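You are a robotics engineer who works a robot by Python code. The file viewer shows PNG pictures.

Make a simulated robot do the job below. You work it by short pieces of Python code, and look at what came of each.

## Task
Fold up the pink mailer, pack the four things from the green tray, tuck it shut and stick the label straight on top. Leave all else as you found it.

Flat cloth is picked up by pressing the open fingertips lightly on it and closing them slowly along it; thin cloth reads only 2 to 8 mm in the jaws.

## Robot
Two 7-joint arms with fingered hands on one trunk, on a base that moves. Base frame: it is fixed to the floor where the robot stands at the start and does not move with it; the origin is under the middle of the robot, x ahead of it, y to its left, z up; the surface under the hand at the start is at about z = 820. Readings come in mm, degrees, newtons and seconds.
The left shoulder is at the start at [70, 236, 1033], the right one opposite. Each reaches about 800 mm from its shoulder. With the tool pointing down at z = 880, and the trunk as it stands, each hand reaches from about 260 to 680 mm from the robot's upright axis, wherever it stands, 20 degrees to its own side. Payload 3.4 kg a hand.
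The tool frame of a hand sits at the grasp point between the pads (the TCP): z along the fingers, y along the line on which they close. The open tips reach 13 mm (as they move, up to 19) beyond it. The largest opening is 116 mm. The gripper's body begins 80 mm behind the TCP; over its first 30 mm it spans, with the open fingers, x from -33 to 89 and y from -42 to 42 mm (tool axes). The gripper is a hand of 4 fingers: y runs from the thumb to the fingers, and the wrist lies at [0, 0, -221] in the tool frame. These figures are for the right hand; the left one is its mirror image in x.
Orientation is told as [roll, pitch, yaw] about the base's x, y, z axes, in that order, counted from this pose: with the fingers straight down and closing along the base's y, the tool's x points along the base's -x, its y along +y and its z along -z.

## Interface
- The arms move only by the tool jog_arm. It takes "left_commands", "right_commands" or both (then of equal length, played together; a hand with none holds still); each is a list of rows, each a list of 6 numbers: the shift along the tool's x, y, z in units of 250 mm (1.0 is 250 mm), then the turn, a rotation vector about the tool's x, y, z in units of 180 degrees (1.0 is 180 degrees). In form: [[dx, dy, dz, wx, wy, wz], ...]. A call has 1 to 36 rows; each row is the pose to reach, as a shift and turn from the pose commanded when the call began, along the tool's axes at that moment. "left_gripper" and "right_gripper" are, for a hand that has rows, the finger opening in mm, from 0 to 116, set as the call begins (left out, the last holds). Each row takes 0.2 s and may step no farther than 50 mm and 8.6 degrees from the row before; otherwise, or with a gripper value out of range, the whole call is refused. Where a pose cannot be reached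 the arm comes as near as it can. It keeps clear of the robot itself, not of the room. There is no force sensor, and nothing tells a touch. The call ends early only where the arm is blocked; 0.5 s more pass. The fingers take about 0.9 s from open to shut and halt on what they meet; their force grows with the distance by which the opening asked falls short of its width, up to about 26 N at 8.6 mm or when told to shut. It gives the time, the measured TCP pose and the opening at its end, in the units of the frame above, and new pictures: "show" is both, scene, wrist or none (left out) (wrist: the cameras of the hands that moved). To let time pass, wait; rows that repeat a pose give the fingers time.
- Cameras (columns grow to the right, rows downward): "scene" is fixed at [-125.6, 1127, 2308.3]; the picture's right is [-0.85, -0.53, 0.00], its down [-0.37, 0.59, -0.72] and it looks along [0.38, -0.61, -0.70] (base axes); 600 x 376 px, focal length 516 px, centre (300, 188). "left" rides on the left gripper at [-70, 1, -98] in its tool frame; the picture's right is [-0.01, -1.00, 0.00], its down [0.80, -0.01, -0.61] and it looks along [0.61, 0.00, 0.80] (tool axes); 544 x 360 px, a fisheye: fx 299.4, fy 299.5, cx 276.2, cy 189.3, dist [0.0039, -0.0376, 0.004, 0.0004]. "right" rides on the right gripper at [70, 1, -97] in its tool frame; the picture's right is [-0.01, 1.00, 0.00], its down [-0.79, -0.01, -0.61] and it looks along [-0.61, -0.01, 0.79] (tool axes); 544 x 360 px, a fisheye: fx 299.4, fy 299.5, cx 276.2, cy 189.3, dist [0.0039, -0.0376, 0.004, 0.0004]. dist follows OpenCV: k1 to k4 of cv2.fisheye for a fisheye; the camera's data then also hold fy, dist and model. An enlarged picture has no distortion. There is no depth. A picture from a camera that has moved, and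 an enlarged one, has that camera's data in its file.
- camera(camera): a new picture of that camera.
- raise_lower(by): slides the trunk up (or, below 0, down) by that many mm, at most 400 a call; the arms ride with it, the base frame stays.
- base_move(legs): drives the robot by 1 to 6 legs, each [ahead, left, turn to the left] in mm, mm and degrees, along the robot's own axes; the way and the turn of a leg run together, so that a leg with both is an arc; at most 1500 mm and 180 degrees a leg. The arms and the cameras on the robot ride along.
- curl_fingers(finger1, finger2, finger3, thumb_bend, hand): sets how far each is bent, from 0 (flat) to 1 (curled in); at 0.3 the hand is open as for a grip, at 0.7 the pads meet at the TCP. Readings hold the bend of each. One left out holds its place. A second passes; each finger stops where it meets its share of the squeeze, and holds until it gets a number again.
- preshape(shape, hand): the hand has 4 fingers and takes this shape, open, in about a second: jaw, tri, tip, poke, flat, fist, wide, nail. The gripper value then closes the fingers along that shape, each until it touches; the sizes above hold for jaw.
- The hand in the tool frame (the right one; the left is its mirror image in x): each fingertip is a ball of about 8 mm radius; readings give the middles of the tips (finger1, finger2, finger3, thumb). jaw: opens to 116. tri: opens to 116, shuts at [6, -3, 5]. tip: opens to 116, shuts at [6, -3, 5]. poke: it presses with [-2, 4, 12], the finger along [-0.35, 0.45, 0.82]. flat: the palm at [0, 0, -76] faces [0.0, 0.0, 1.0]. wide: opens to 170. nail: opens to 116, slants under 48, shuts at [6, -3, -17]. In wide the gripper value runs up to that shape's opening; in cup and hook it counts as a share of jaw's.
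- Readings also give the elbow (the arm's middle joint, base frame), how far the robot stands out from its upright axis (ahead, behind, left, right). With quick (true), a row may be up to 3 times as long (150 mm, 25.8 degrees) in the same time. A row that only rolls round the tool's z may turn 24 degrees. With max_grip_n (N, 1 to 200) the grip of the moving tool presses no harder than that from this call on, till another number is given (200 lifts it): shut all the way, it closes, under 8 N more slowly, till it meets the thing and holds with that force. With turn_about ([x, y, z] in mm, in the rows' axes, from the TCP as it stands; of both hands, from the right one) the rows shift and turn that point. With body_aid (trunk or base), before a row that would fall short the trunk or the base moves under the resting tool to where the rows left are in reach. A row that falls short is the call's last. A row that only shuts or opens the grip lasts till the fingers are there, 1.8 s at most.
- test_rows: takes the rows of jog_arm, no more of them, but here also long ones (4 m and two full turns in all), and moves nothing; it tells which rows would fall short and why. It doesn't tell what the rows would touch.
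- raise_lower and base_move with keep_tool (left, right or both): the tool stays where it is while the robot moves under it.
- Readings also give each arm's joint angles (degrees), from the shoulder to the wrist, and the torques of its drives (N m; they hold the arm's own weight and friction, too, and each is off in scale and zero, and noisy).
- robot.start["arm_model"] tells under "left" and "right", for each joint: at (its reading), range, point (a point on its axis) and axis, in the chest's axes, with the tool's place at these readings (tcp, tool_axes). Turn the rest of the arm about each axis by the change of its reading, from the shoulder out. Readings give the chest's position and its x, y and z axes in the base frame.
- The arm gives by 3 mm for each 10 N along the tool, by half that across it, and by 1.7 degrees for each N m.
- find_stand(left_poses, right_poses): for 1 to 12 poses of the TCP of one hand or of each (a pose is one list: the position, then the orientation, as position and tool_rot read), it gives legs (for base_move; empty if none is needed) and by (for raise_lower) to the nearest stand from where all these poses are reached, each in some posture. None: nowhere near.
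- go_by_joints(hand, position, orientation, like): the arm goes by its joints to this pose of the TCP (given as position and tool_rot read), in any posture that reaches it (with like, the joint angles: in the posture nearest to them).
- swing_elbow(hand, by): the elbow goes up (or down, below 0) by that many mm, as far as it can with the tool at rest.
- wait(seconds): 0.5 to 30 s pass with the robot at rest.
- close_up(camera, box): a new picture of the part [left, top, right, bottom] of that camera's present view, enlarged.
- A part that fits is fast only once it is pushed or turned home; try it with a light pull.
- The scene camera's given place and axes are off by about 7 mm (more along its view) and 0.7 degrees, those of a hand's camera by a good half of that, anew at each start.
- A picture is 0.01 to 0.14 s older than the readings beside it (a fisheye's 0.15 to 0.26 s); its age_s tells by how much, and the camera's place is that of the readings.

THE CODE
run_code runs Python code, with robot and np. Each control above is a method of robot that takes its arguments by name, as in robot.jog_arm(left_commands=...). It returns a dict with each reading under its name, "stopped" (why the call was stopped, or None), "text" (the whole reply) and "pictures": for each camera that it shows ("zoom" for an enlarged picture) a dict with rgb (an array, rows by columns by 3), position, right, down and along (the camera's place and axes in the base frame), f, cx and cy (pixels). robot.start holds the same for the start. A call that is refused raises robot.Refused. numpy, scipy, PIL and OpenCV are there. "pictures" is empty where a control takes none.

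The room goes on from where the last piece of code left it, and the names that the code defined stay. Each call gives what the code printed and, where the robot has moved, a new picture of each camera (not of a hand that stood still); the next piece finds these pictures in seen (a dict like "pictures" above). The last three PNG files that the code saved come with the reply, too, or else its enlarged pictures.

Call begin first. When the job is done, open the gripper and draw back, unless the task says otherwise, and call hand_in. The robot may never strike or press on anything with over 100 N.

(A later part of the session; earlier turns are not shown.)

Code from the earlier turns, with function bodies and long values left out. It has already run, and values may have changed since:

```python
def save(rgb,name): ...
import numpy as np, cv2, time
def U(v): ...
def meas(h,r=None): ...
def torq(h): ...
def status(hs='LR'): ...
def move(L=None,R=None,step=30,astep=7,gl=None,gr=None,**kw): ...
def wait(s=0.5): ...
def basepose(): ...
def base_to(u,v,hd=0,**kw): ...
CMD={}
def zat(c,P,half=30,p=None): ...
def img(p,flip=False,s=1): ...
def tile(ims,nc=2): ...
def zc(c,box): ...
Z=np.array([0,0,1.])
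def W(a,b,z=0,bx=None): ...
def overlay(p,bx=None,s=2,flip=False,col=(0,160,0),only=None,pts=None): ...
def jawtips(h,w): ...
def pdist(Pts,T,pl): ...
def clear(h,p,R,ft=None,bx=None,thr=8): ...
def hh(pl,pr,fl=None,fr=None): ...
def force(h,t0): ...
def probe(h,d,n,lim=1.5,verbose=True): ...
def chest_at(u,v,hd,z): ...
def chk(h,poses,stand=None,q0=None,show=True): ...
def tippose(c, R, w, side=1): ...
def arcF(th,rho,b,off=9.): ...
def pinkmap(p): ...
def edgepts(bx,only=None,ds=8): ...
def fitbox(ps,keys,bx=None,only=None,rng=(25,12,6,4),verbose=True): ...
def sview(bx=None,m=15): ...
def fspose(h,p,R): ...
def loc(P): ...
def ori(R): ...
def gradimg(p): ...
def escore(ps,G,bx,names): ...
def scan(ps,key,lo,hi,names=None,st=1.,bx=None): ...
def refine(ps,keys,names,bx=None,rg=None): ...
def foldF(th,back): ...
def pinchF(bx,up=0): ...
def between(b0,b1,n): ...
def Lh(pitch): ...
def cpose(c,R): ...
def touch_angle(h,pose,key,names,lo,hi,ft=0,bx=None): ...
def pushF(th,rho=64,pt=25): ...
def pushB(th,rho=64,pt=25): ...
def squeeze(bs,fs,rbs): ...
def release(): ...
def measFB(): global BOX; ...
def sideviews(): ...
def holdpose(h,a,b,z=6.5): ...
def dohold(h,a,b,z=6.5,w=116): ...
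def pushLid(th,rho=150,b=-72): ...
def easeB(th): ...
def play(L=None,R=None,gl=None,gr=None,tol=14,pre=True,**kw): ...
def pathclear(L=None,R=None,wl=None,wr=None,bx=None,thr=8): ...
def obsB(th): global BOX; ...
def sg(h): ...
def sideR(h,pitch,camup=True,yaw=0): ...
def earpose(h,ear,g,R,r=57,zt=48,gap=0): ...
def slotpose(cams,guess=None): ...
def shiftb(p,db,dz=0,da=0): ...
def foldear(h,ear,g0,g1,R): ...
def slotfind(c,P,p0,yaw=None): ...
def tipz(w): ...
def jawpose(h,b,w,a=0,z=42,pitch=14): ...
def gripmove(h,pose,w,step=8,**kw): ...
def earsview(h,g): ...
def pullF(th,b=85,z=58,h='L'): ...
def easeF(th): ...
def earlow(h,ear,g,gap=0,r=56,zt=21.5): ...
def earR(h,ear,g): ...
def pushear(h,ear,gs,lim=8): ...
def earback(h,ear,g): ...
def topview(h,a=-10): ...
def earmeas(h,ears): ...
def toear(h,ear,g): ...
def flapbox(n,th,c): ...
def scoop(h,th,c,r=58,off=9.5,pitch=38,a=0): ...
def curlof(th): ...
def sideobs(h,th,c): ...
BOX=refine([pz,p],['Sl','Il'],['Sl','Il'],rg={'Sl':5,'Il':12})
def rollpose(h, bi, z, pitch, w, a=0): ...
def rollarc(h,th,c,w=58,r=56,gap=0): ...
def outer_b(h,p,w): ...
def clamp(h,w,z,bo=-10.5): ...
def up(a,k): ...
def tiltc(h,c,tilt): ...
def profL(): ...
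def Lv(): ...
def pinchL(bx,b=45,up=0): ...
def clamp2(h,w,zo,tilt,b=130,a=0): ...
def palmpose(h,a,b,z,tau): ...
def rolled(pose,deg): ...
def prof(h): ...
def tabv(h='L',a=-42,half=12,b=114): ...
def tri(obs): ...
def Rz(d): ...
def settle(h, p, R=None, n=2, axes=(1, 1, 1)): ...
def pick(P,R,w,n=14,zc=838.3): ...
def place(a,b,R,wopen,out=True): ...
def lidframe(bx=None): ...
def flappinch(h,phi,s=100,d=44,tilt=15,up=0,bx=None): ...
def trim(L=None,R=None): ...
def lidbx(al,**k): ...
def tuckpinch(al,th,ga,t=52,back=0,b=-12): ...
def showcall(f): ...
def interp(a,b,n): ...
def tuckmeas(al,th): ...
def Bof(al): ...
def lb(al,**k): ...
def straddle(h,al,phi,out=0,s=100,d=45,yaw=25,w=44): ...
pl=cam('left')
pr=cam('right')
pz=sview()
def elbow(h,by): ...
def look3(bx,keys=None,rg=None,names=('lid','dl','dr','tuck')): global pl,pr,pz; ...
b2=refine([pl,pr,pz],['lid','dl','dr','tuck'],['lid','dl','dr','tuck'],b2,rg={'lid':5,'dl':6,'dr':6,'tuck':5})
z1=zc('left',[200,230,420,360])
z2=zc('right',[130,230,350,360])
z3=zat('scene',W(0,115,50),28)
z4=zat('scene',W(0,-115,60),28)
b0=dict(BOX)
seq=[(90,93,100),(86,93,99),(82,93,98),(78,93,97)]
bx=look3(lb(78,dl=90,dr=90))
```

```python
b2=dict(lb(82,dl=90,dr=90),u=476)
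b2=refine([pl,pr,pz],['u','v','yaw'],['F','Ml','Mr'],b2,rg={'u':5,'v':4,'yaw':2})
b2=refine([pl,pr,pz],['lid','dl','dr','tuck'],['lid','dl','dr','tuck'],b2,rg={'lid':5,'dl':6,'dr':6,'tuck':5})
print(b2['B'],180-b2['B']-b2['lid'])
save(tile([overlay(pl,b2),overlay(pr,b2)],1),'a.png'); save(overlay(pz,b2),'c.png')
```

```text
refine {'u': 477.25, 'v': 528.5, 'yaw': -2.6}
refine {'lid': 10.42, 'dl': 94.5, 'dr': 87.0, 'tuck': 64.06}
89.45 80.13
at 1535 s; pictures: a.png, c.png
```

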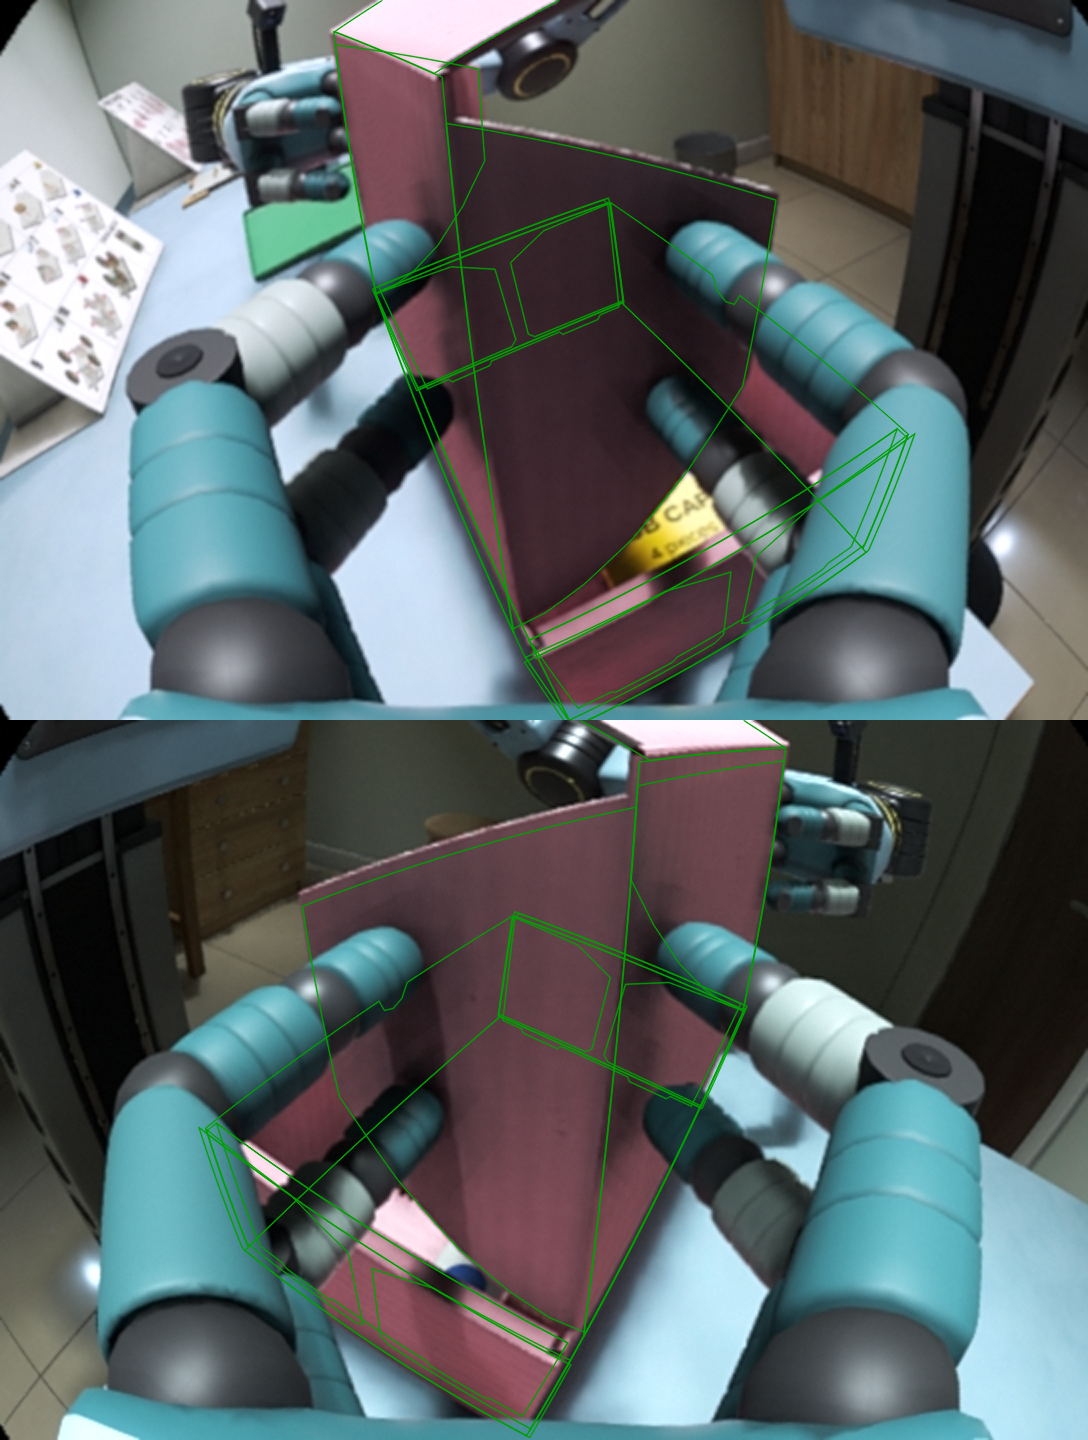

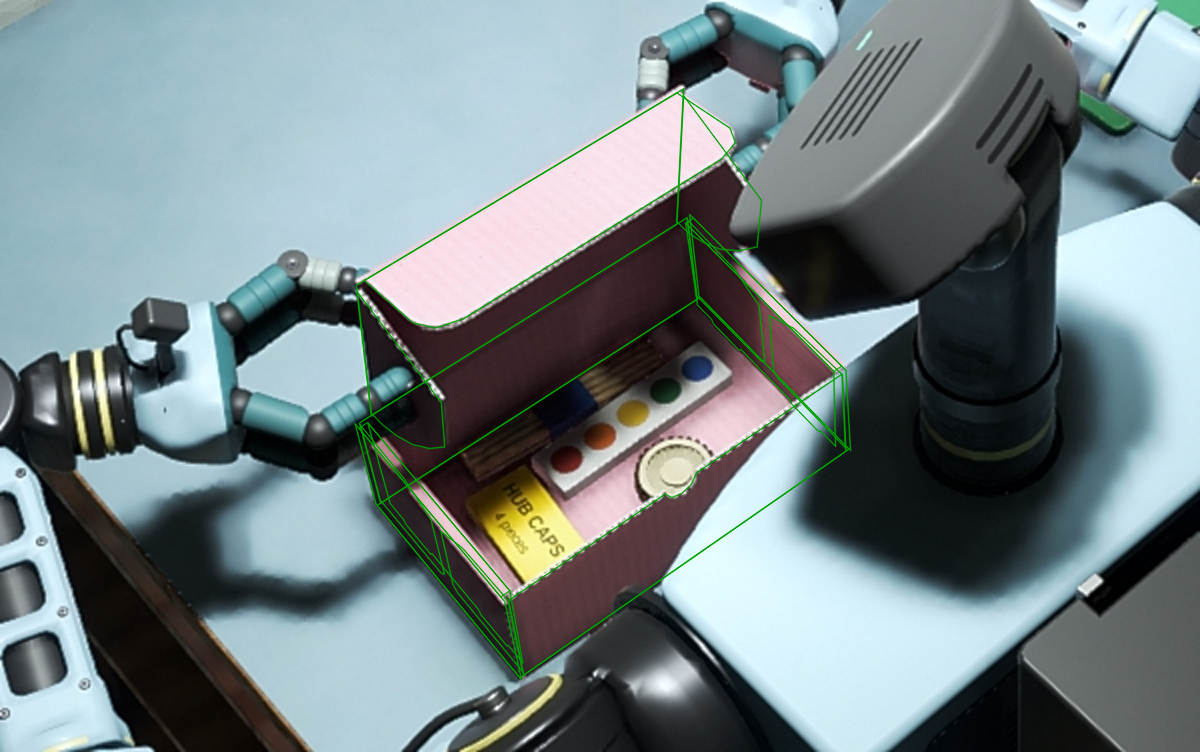

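```python
BOX.update(u=478,v=526.5,yaw=-2.2,tuck=66)
seq=[(78,95,96),(74,95,95),(70,95,94),(66,95,93)]
for h in 'LR': print(loc(CMD[h][0]).round(1),[loc(straddle(h,a,f,s=s)[0]).round(1) for a,f,s in seq])
move(L=[straddle('L',a,f,s=s) for a,f,s in seq],R=[straddle('R',a,f,s=s) for a,f,s in seq],step=4,astep=2)
wait(0.5); status()
bx=look3(lb(66,dl=92,dr=92))
```

```text
[ 45.4 107.1 173.8] [array([ 40.5, 106.9, 172.8]), array([ 33.9, 106.9, 169.1]), array([ 28.3, 106.9, 165. ]), array([ 23.1, 106.9, 160.6])]
[  47.7 -109.8  173.8] [array([  40.5, -106.9,  172.8]), array([  33.9, -106.9,  169.1]), array([  28.3, -106.9,  165. ]), array([  23.1, -106.9,  160.6])]
L p [505.9 633.6 979.9] err [ 0.7  1.2 -0.7] aerr 0.3 z [-0.42 -0.89 -0.17] y [ 0.81 -0.46  0.37] w 43.4 q [ 33.  36. -26.  89. 127. -98.  -8.]
R p [494.3 417.9 980.5] err [-2.6 -0.9 -0.1] aerr 0.2 z [-0.35  0.92 -0.17] y [0.84 0.39 0.37] w 44.0 q [ 27.  40. -23.  96. 128. -91.  -6.]
at 1537 s; pictures: scene, right, left, a.png, c.png
```

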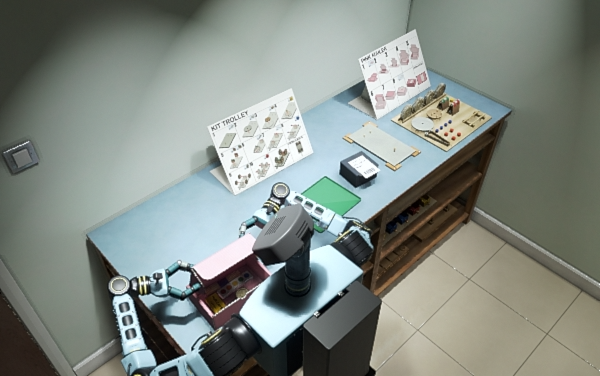

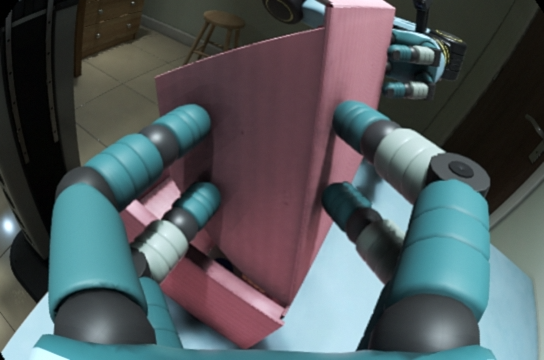

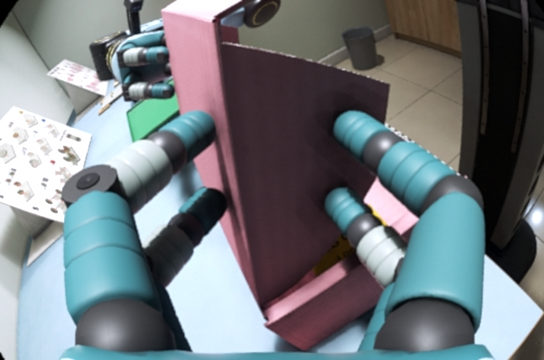

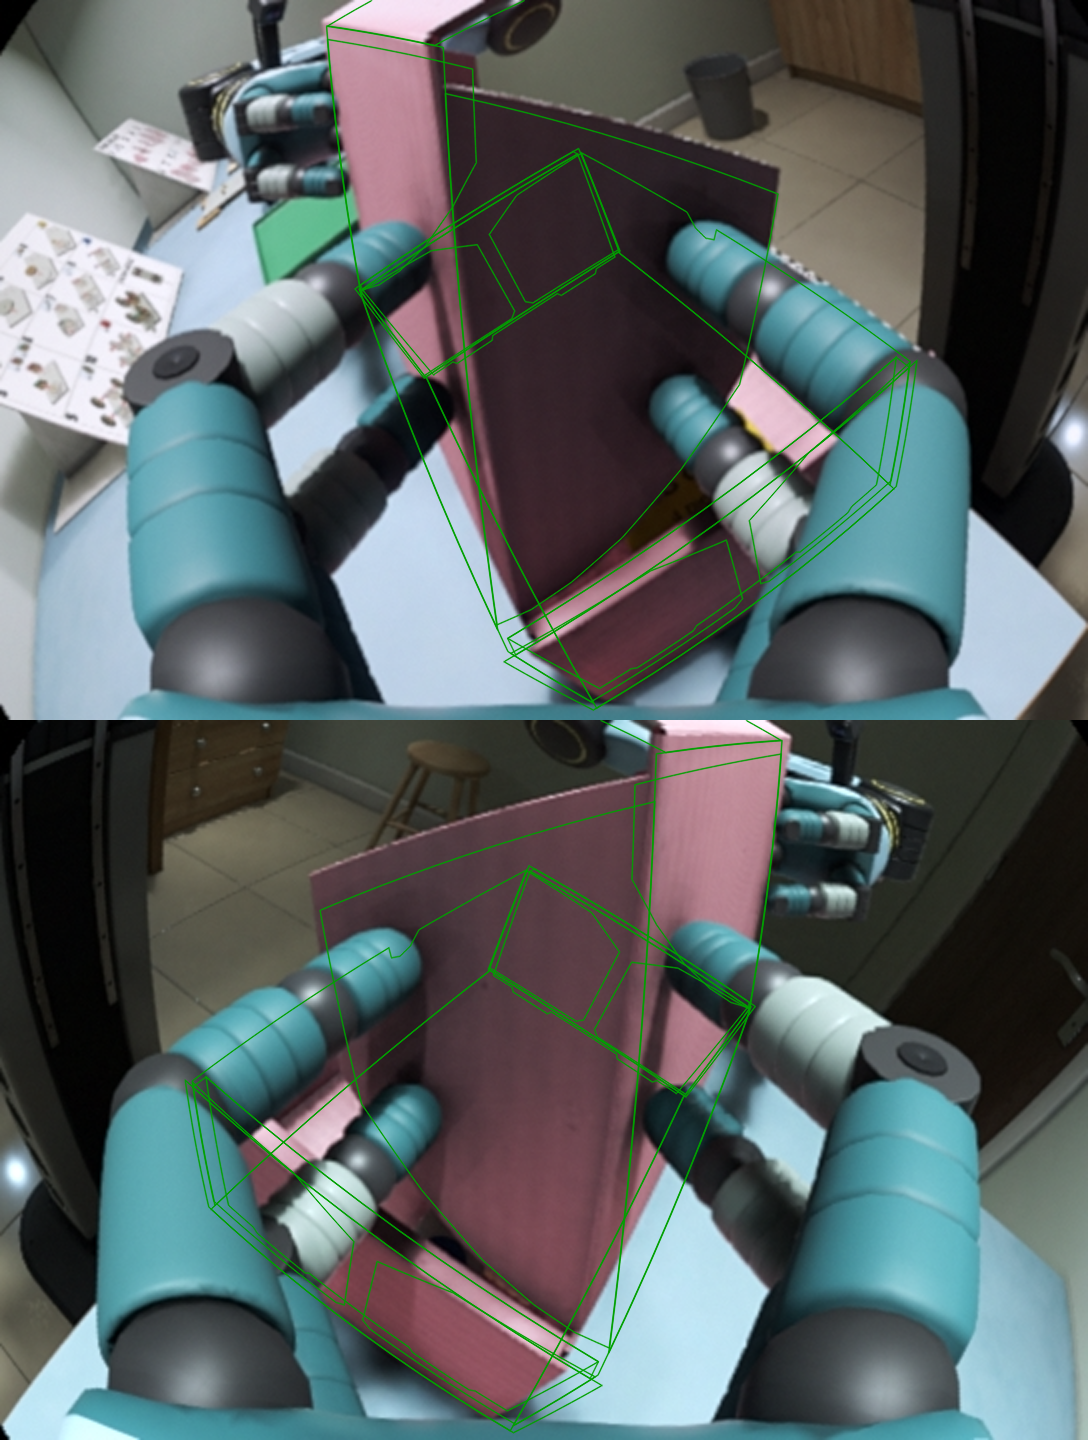

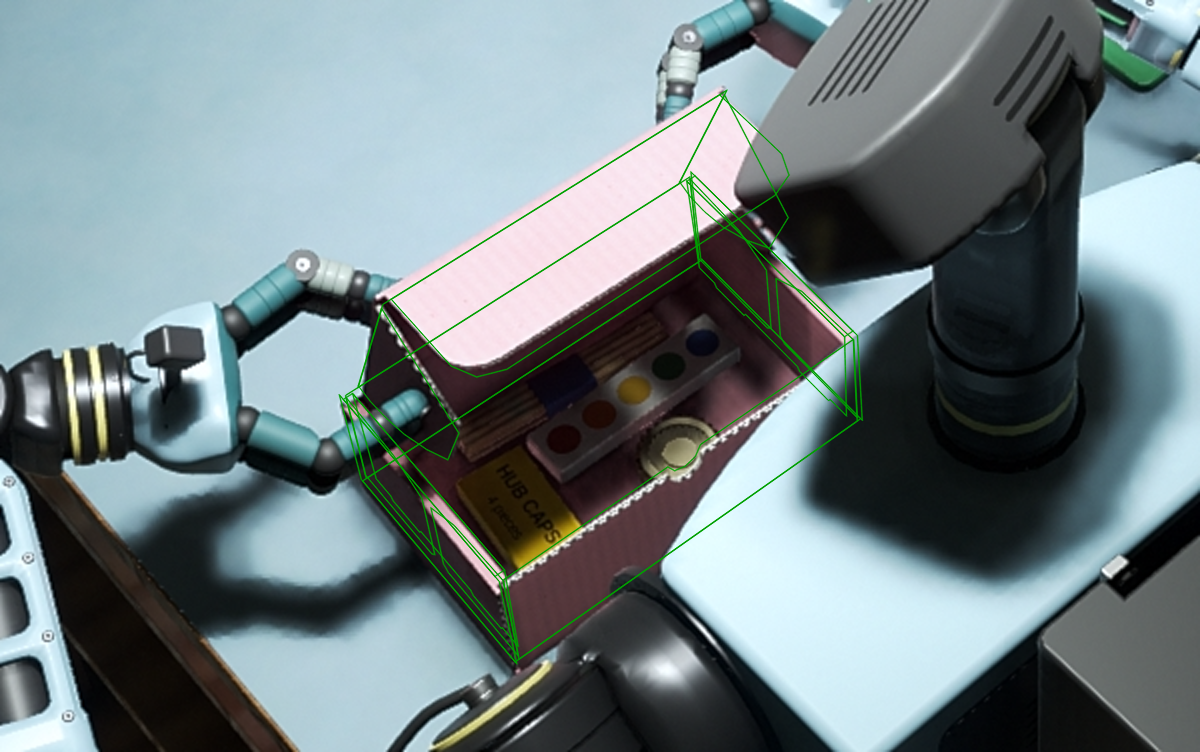

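```python
b2=dict(lb(70,dl=92,dr=92),u=471)
b2=refine([pl,pr,pz],['u','yaw'],['F','Ml','Mr','B'],b2,rg={'u':5,'v':3,'yaw':2})
b2=refine([pl,pr,pz],['lid','dl','dr','tuck'],['lid','dl','dr','tuck'],b2,rg={'lid':5,'dl':6,'dr':6,'tuck':5})
print(b2['B'],180-b2['B']-b2['lid'])
BOX.update(u=472,v=526.5,yaw=-2.4)
seq=[(66,95,92),(62,95,91),(59,95,90),(56,95,89)]
for h in 'LR': print(loc(CMD[h][0]).round(1),[loc(straddle(h,a,f,s=s)[0]).round(1) for a,f,s in seq])
move(L=[straddle('L',a,f,s=s) for a,f,s in seq],R=[straddle('R',a,f,s=s) for a,f,s in seq],step=4,astep=2)
wait(0.5); status()
bx=look3(lb(58,dl=92,dr=92))
```

```text
refine {'u': 470.07, 'yaw': -2.83}
refine {'lid': 19.5, 'dl': 90.88, 'dr': 91.25, 'tuck': 71.63}
90.5 70.0
[ 28.7 107.2 160.6] [array([ 23.5, 106.9, 159.7]), array([ 18.7, 106.9, 155. ]), array([ 15.5, 106.9, 151. ]), array([ 12.5, 106.9, 147. ])]
[  29.4 -106.6  160.6] [array([  23.5, -106.9,  159.7]), array([  18.7, -106.9,  155. ]), array([  15.5, -106.9,  151. ]), array([  12.5, -106.9,  147. ])]
L p [490.1 632.5 965.5] err [ 1.1 -0.3 -1.5] aerr 0.1 z [-0.39 -0.89 -0.23] y [ 0.73 -0.45  0.51] w 44.3 q [ 28.  39. -23.  96. 124. -95. -16.]
R p [477.2 418.7 964.7] err [-2.8 -0.5 -2.3] aerr 0.6 z [-0.32  0.92 -0.24] y [0.76 0.4  0.51] w 44.4 q [ 22.  43. -20. 103. 124. -88. -14.]
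at 1540 s; pictures: scene, right, left, a.png, c.png
```

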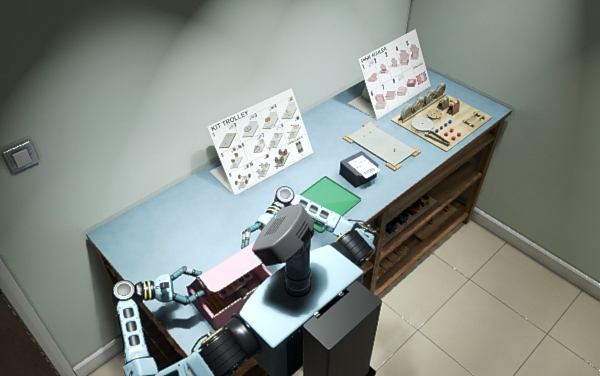

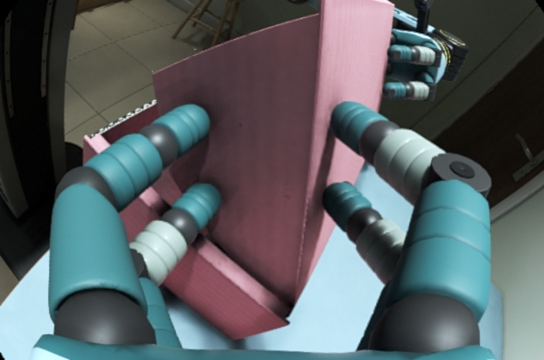

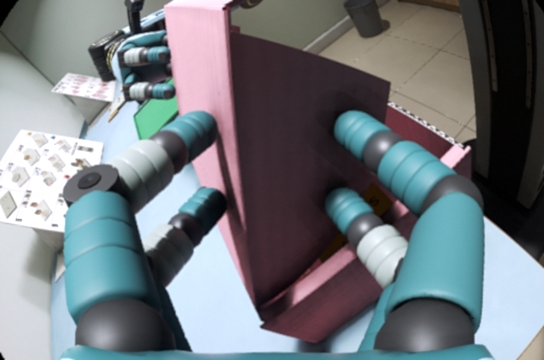

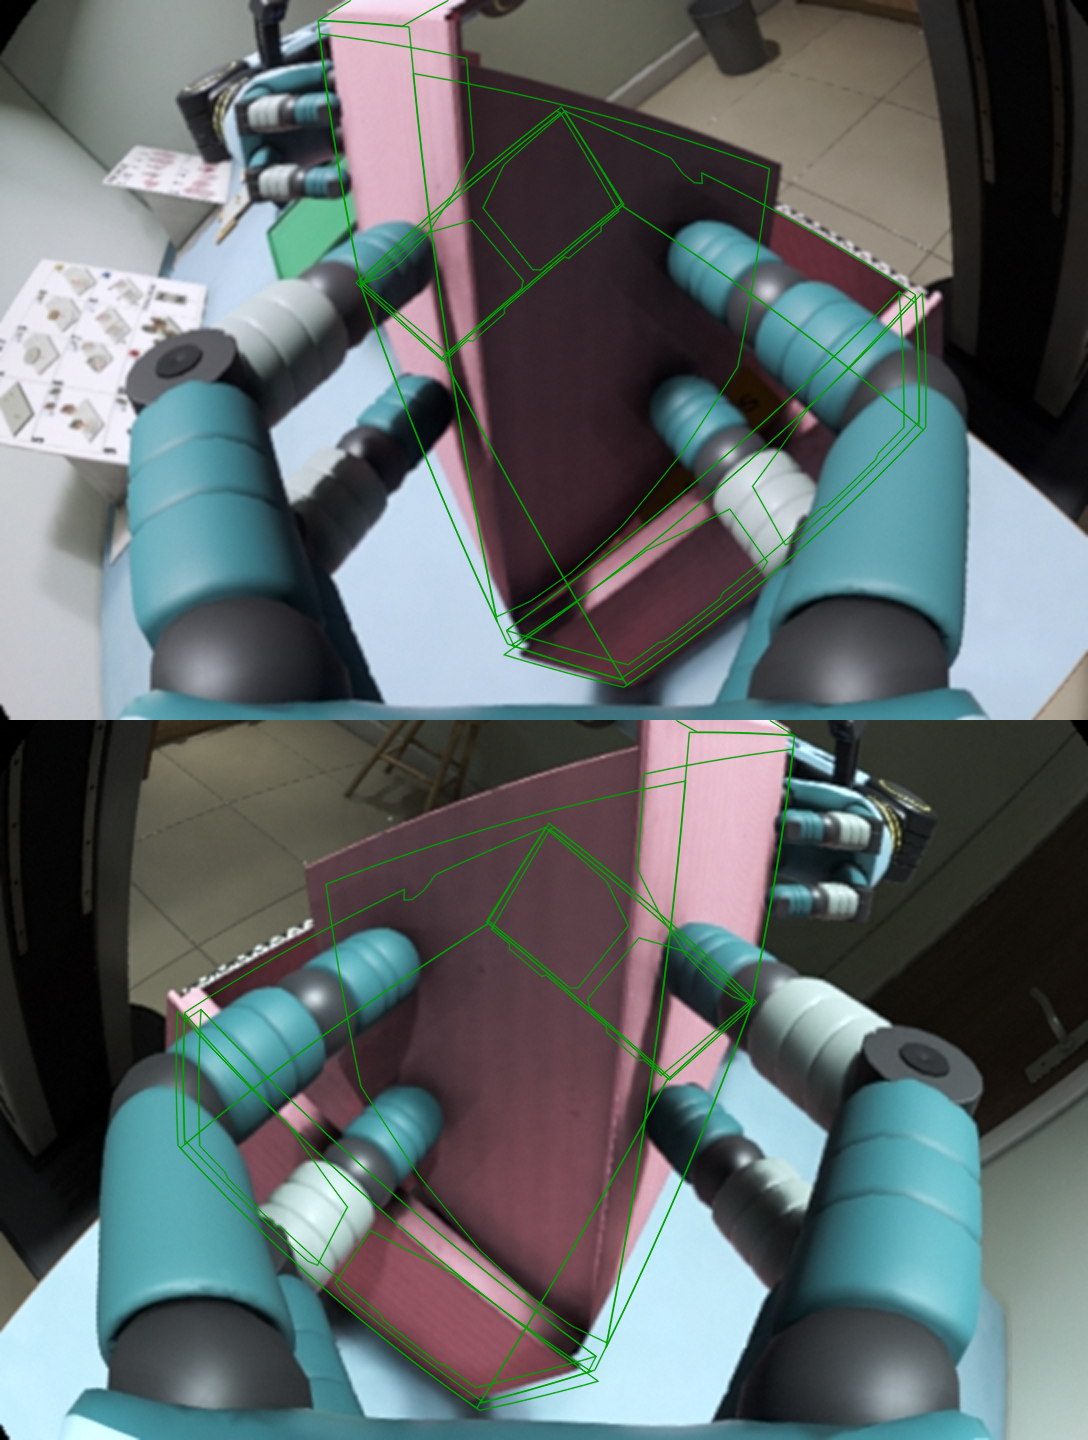

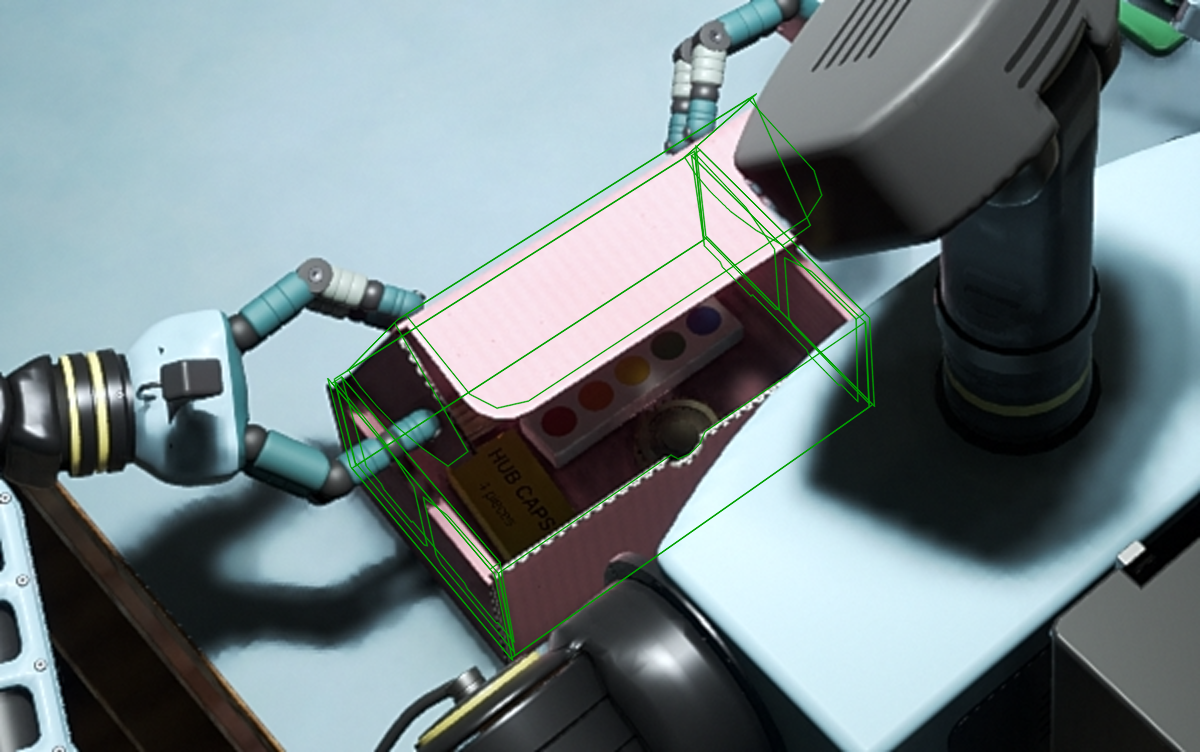

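```python
BOX.update(u=470.5,v=526.5,yaw=-2.6,tuck=70)
seq=[(53,95,89),(50,95,89),(47,95,90),(44,95,91)]
for h in 'LR': print(clear(h,*straddle(h,44,95,s=91),44,bx=lb(44,dl=92,dr=92),thr=10))
t0={h:torq(h) for h in 'LR'}
move(L=[straddle('L',a,f,s=s) for a,f,s in seq],R=[straddle('R',a,f,s=s) for a,f,s in seq],step=4,astep=2)
wait(0.5); status()
print([force(h,t0[h]) for h in 'LR'])
bx=look3(lb(45,dl=90,dr=90))
```

```text
['lid-tip1 -0', 'dl-tip2 -2', 'Sl-dist2 8', 'Ml-tip2 8', 'Il-tip2 8']
['lid-tip1 -0', 'dr-tip3 -2', 'Sr-dist2 8', 'Mr-tip2 8', 'Ir-tip2 8']
L p [474.3 634.  952.3] err [-0.1  0.7 -1.5] aerr 0.0 z [-0.33 -0.89 -0.3 ] y [ 0.61 -0.45  0.65] w 44.8 q [ 22.  41. -20. 103. 120. -92. -26.]
R p [462.5 419.5 951.6] err [-2.2 -0.2 -2.2] aerr 0.2 z [-0.25  0.92 -0.3 ] y [0.65 0.39 0.65] w 42.9 q [ 15.  45. -16. 110. 119. -84. -24.]
[array([-2.00763462,  1.6361264 , -0.9213442 ]), array([-1.12786288, -0.00749089, -1.41681428])]
at 1543 s; pictures: scene, right, left, a.png, c.png
```

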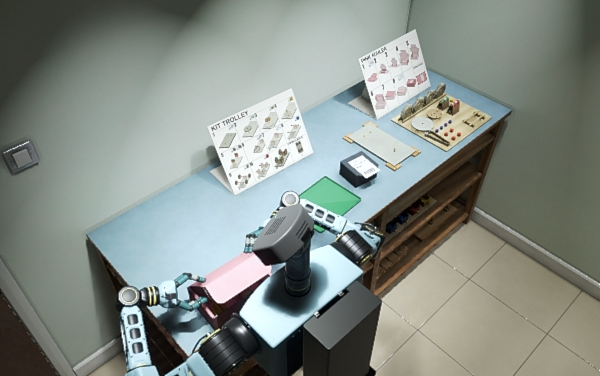

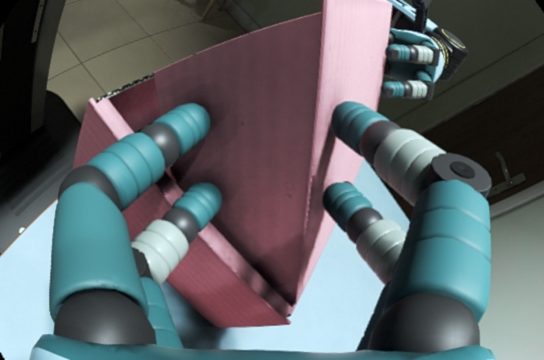

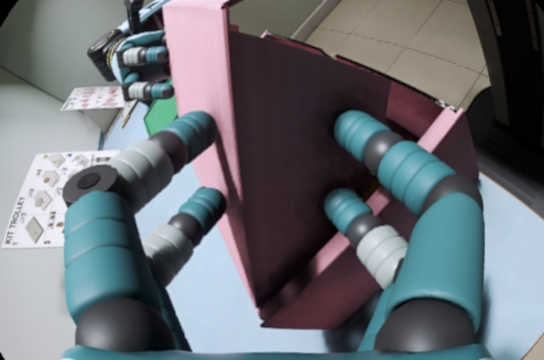

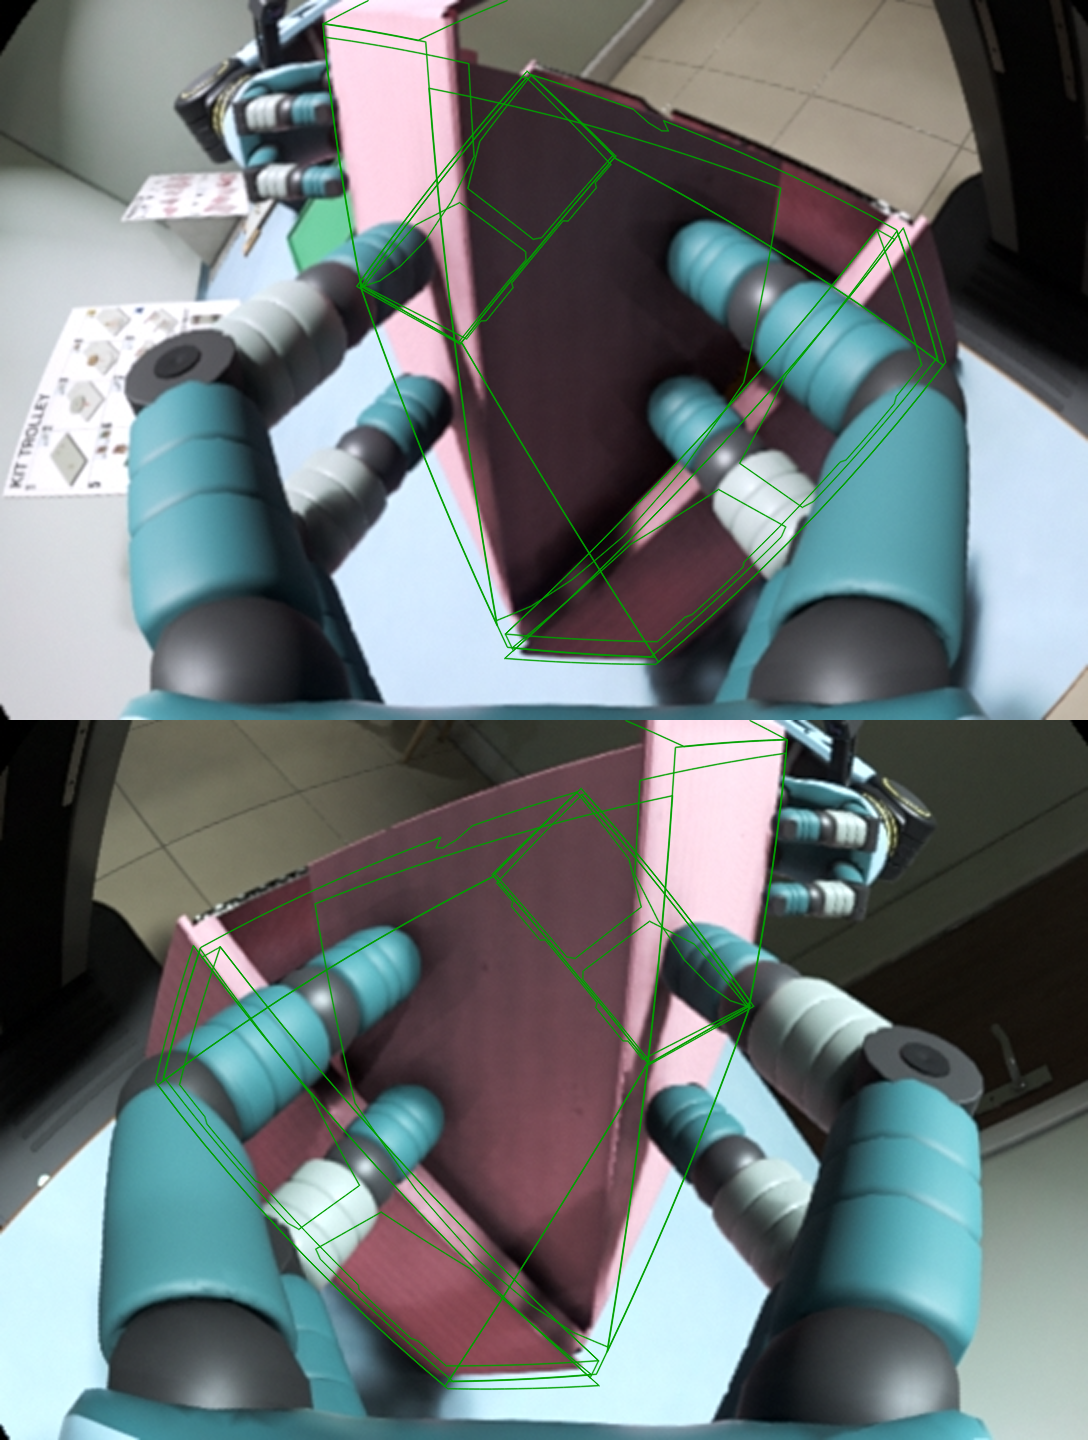

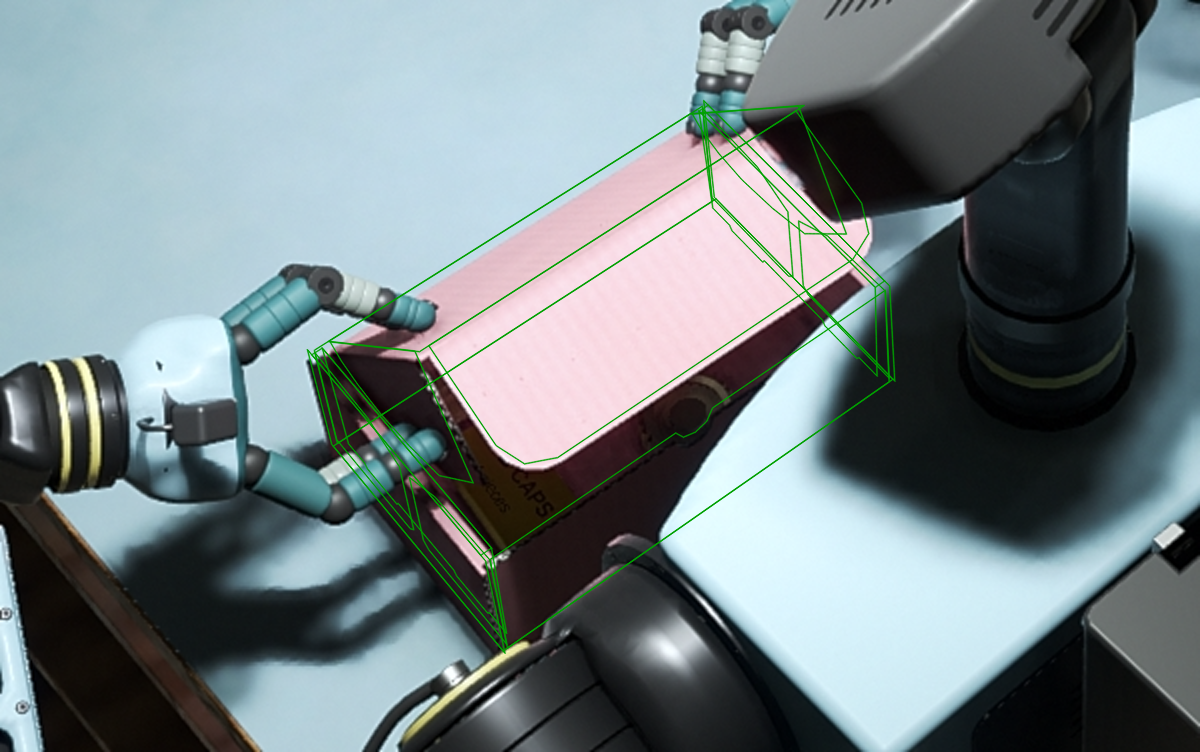

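```python
b2=dict(lb(44,dl=92,dr=92),u=467)
b2=refine([pl,pr,pz],['u','v','yaw'],['F','Ml','Mr'],b2,rg={'u':5,'v':3,'yaw':2})
b2=refine([pl,pr,pz],['lid','dl','dr','tuck'],['lid','dl','dr','tuck'],b2,rg={'lid':5,'dl':6,'dr':6,'tuck':8})
print(b2['B'],180-b2['B']-b2['lid'])
save(tile([overlay(pl,b2),overlay(pr,b2)],1),'a.png')
def tstr(al,th,sl=100,t=52,b=0,up=0,camright=True,gap=0):
    # right hand across the lid/tuck corner; returns pose and opening
    o,es,eb,en=lidframe(lb(al)); f=np.radians(th); et=es*np.cos(f)+en*np.sin(f); nt=es*np.sin(f)-en*np.cos(f)
    c1=o+es*sl-en*9+eb*b; c2=o+es*150+et*t+nt*(9+gap)+eb*b
    d=c1-c2; w=np.linalg.norm(d)-16; y=U(d); x=-eb if camright else eb
    z=np.cross(x,y)
    if z[2]>0: y=-y; z=-z
    Rm=np.stack([x,y,z],1)
    return ((c1+c2)/2-z*5+Z*up,Rm),w
for al,th in [(44,66),(44,85),(40,95),(35,104),(28,105),(22,105)]:
    P_,w_=tstr(al,th); print(al,th,loc(P_[0]).round(),P_[1][:,2].round(2),round(w_))
for stand in [(20,524,0,1135),(20,524,0,1200),(-10,524,0,1200)]:
    print(stand)
    chk('R',[tstr(44,66,up=40)[0],tstr(44,66)[0],tstr(40,95)[0],tstr(28,105)[0],tstr(22,105)[0]],stand=stand,q0=[95,55,-82,95,94,-102,-139])
    chk('L',[CMD['L']],stand=stand)
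    chk('R',[CMD['R']],stand=stand)
```

```text
refine {'u': 464.81, 'v': 526.88, 'yaw': -3.35}
refine {'lid': 44.25, 'dl': 92.75, 'dr': 86.0, 'tuck': 76.5}
90.5 45.25
44 66 [-36.   0. 172.] [-0.18  0.01 -0.98] 79
44 85 [-34.   0. 164.] [-0.01  0.   -1.  ] 71
40 95 [-36.   0. 152.] [ 0.15 -0.01 -0.99] 66
35 104 [-39.   0. 140.] [ 0.31 -0.01 -0.95] 61
28 105 [-45.   0. 125.] [ 0.43 -0.02 -0.9 ] 60
22 105 [-49.   0. 112.] [ 0.52 -0.02 -0.85] 60
(20, 524, 0, 1135)
R [ 435.  528. 1032.] e 0 0 q [ 107.   13.  -91.   83.  117.  -98. -106.] mar 17 d 469 wrist/chest [454.   2. 115.] elb [ 348.  251. 1216.]
R [435. 528. 992.] e 0 0 q [ 103.   14.  -92.   86.  112.  -94. -105.] mar 21 d 461 wrist/chest [454.   2.  75.] elb [ 353.  247. 1194.]
R [434. 528. 972.] e 0 0 q [106.  18. -96. 104.  96. -85. -92.] mar 30 d 401 wrist/chest [381.   6.  56.] elb [ 347.  230. 1208.]
R [426. 529. 945.] e 0 0 q [ 108.   16. -102.  118.   77.  -82.  -74.] mar 26 d 346 wrist/chest [310.   9.  10.] elb [ 347.  236. 1212.]
R [422. 529. 932.] e 0 0 q [ 107.   14. -105.  122.   69.  -83.  -67.] mar 22 d 330 wrist/chest [286.  10. -14.] elb [ 349.  246. 1209.]
L [474. 633. 954.] e 0 0 q [ 42.  38. -35.  80. 123. -94. -33.] mar 21 d 480 wrist/chest [ 528.  307. -114.] elb [257. 913. 984.]
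R [465. 420. 954.] e 0 0 q [ 35.  39. -29.  89. 120. -88. -28.] mar 27 d 453 wrist/chest [ 500. -308. -114.] elb [235. 125. 967.]
(20, 524, 0, 1200)
R [ 435.  528. 1032.] e 0 0 q [ 100.   15.  -93.   87.  109.  -93. -105.] mar 22 d 458 wrist/chest [454.   2.  50.] elb [ 356.  246. 1245.]
R [435. 528. 992.] e 0 0 q [  95.   15.  -94.   88.  105.  -90. -105.] mar 25 d 455 wrist/chest [454.   2.  10.] elb [ 359.  245. 1221.]
R [434. 528. 972.] e 0 0 q [ 97.  18. -98. 105.  86. -82. -90.] mar 33 d 397 wrist/chest [381.   6.  -9.] elb [ 355.  231. 1229.]
R [426. 529. 945.] e 0 0 q [  96.   16. -105.  117.   64.  -83.  -72.] mar 27 d 350 wrist/chest [310.   9. -55.] elb [ 358.  239. 1220.]
R [422. 529. 932.] e 0 0 q [  94.   14. -108.  120.   55.  -85.  -65.] mar 24 d 339 wrist/chest [286.  10. -79.] elb [ 360.  248. 1210.]
L [474. 633. 954.] e 0 0 q [ 39.  35. -38.  72. 120. -93. -43.] mar 22 d 500 wrist/chest [ 528.  307. -179.] elb [ 252.  902. 1034.]
R [465. 420. 954.] e 0 0 q [ 31.  37. -31.  82. 117. -88. -38.] mar 27 d 474 wrist/chest [ 500. -308. -179.] elb [ 227.  135. 1017.]
(-10, 524, 0, 1200)
R [ 435.  528. 1032.] e 0 0 q [  99.   12.  -93.   78.  108.  -94. -110.] mar 21 d 484 wrist/chest [484.   2.  50.] elb [ 328.  259. 1241.]
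R [435. 528. 992.] e 0 0 q [  94.   12.  -94.   79.  104.  -92. -110.] mar 23 d 481 wrist/chest [484.   2.  10.] elb [ 331.  258. 1217.]
R [434. 528. 972.] e 0 0 q [ 96.  17. -97.  98.  86. -83. -95.] mar 32 d 421 wrist/chest [411.   6.  -9.] elb [ 327.  236. 1223.]
R [426. 529. 945.] e 0 0 q [  93.   17. -103.  112.   63.  -82.  -78.] mar 32 d 371 wrist/chest [340.   9. -55.] elb [ 328.  235. 1210.]
R [422. 529. 932.] e 0 0 q [  91.   16. -105.  115.   53.  -85.  -72.] mar 29 d 359 wrist/chest [316.  10. -79.] elb [ 329.  240. 1196.]
L [474. 633. 954.] e 0 0 q [ 46.  30. -40.  60. 119. -96. -46.] mar 19 d 528 wrist/chest [ 558.  307. -179.] elb [ 249.  882. 1046.]
R [465. 420. 954.] e 0 0 q [ 38.  33. -34.  72. 117. -90. -40.] mar 25 d 501 wrist/chest [ 530. -308. -179.] elb [ 223.  151. 1026.]
at 1543 s; pictures: a.png
```

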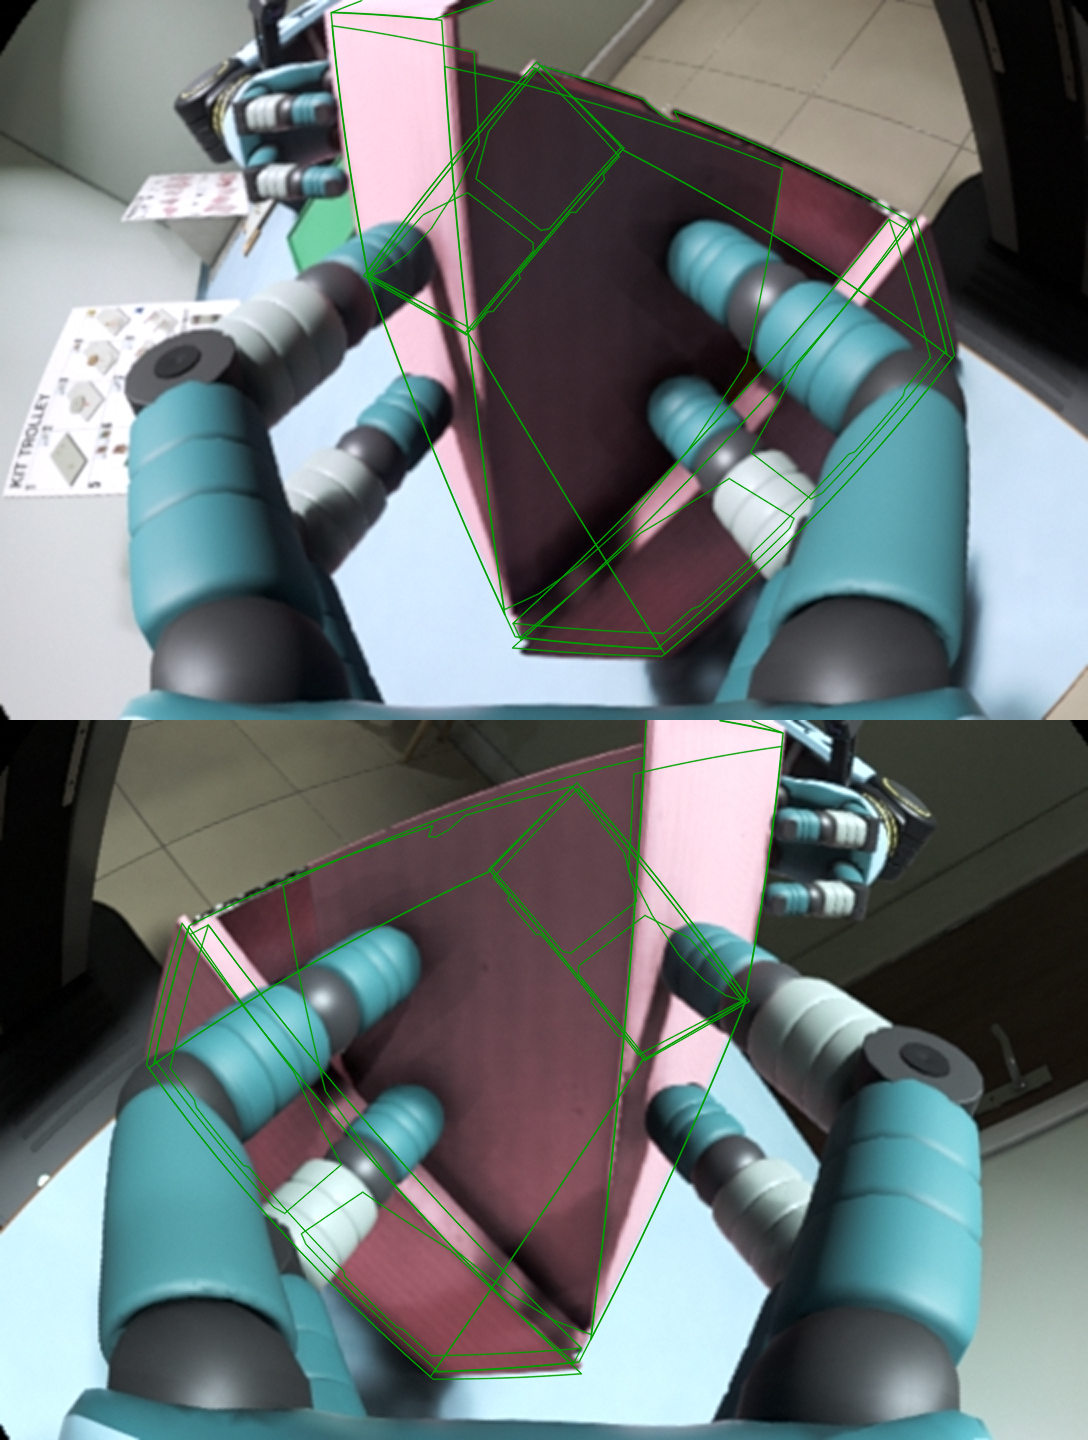

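```python
BOX.update(u=465.5,v=526.6,yaw=-3.2,tuck=72,dl=88,dr=88,B=90.5,lid=44.5)
m0={h:meas(h)[0] for h in 'LR'}
base_to(20,524,0,keep_tool='both')
print(basepose(),[(meas(h)[0]-m0[h]).round(1) for h in 'LR'])
status()
bx=look3(lb(45,dl=92,dr=92))
```

```text
(np.float64(16.57297293335974), np.float64(525.2192652294374), np.float64(0.09999999999999964)) [array([-0.8, -0.1,  0.9]), array([-0.7,  1.6, -0.7])]
L p [473.5 633.9 953.2] err [0. 0. 0.] aerr 0.0 z [-0.34 -0.89 -0.3 ] y [ 0.61 -0.45  0.65] w 43.7 q [ 38.  32. -26.  81. 116. -98. -30.]
R p [461.7 421.1 950.9] err [0. 0. 0.] aerr 0.0 z [-0.25  0.92 -0.3 ] y [0.65 0.39 0.65] w 44.8 q [ 31.  36. -23.  90. 116. -91. -27.]
at 1546 s; pictures: scene, a.png, c.png
```

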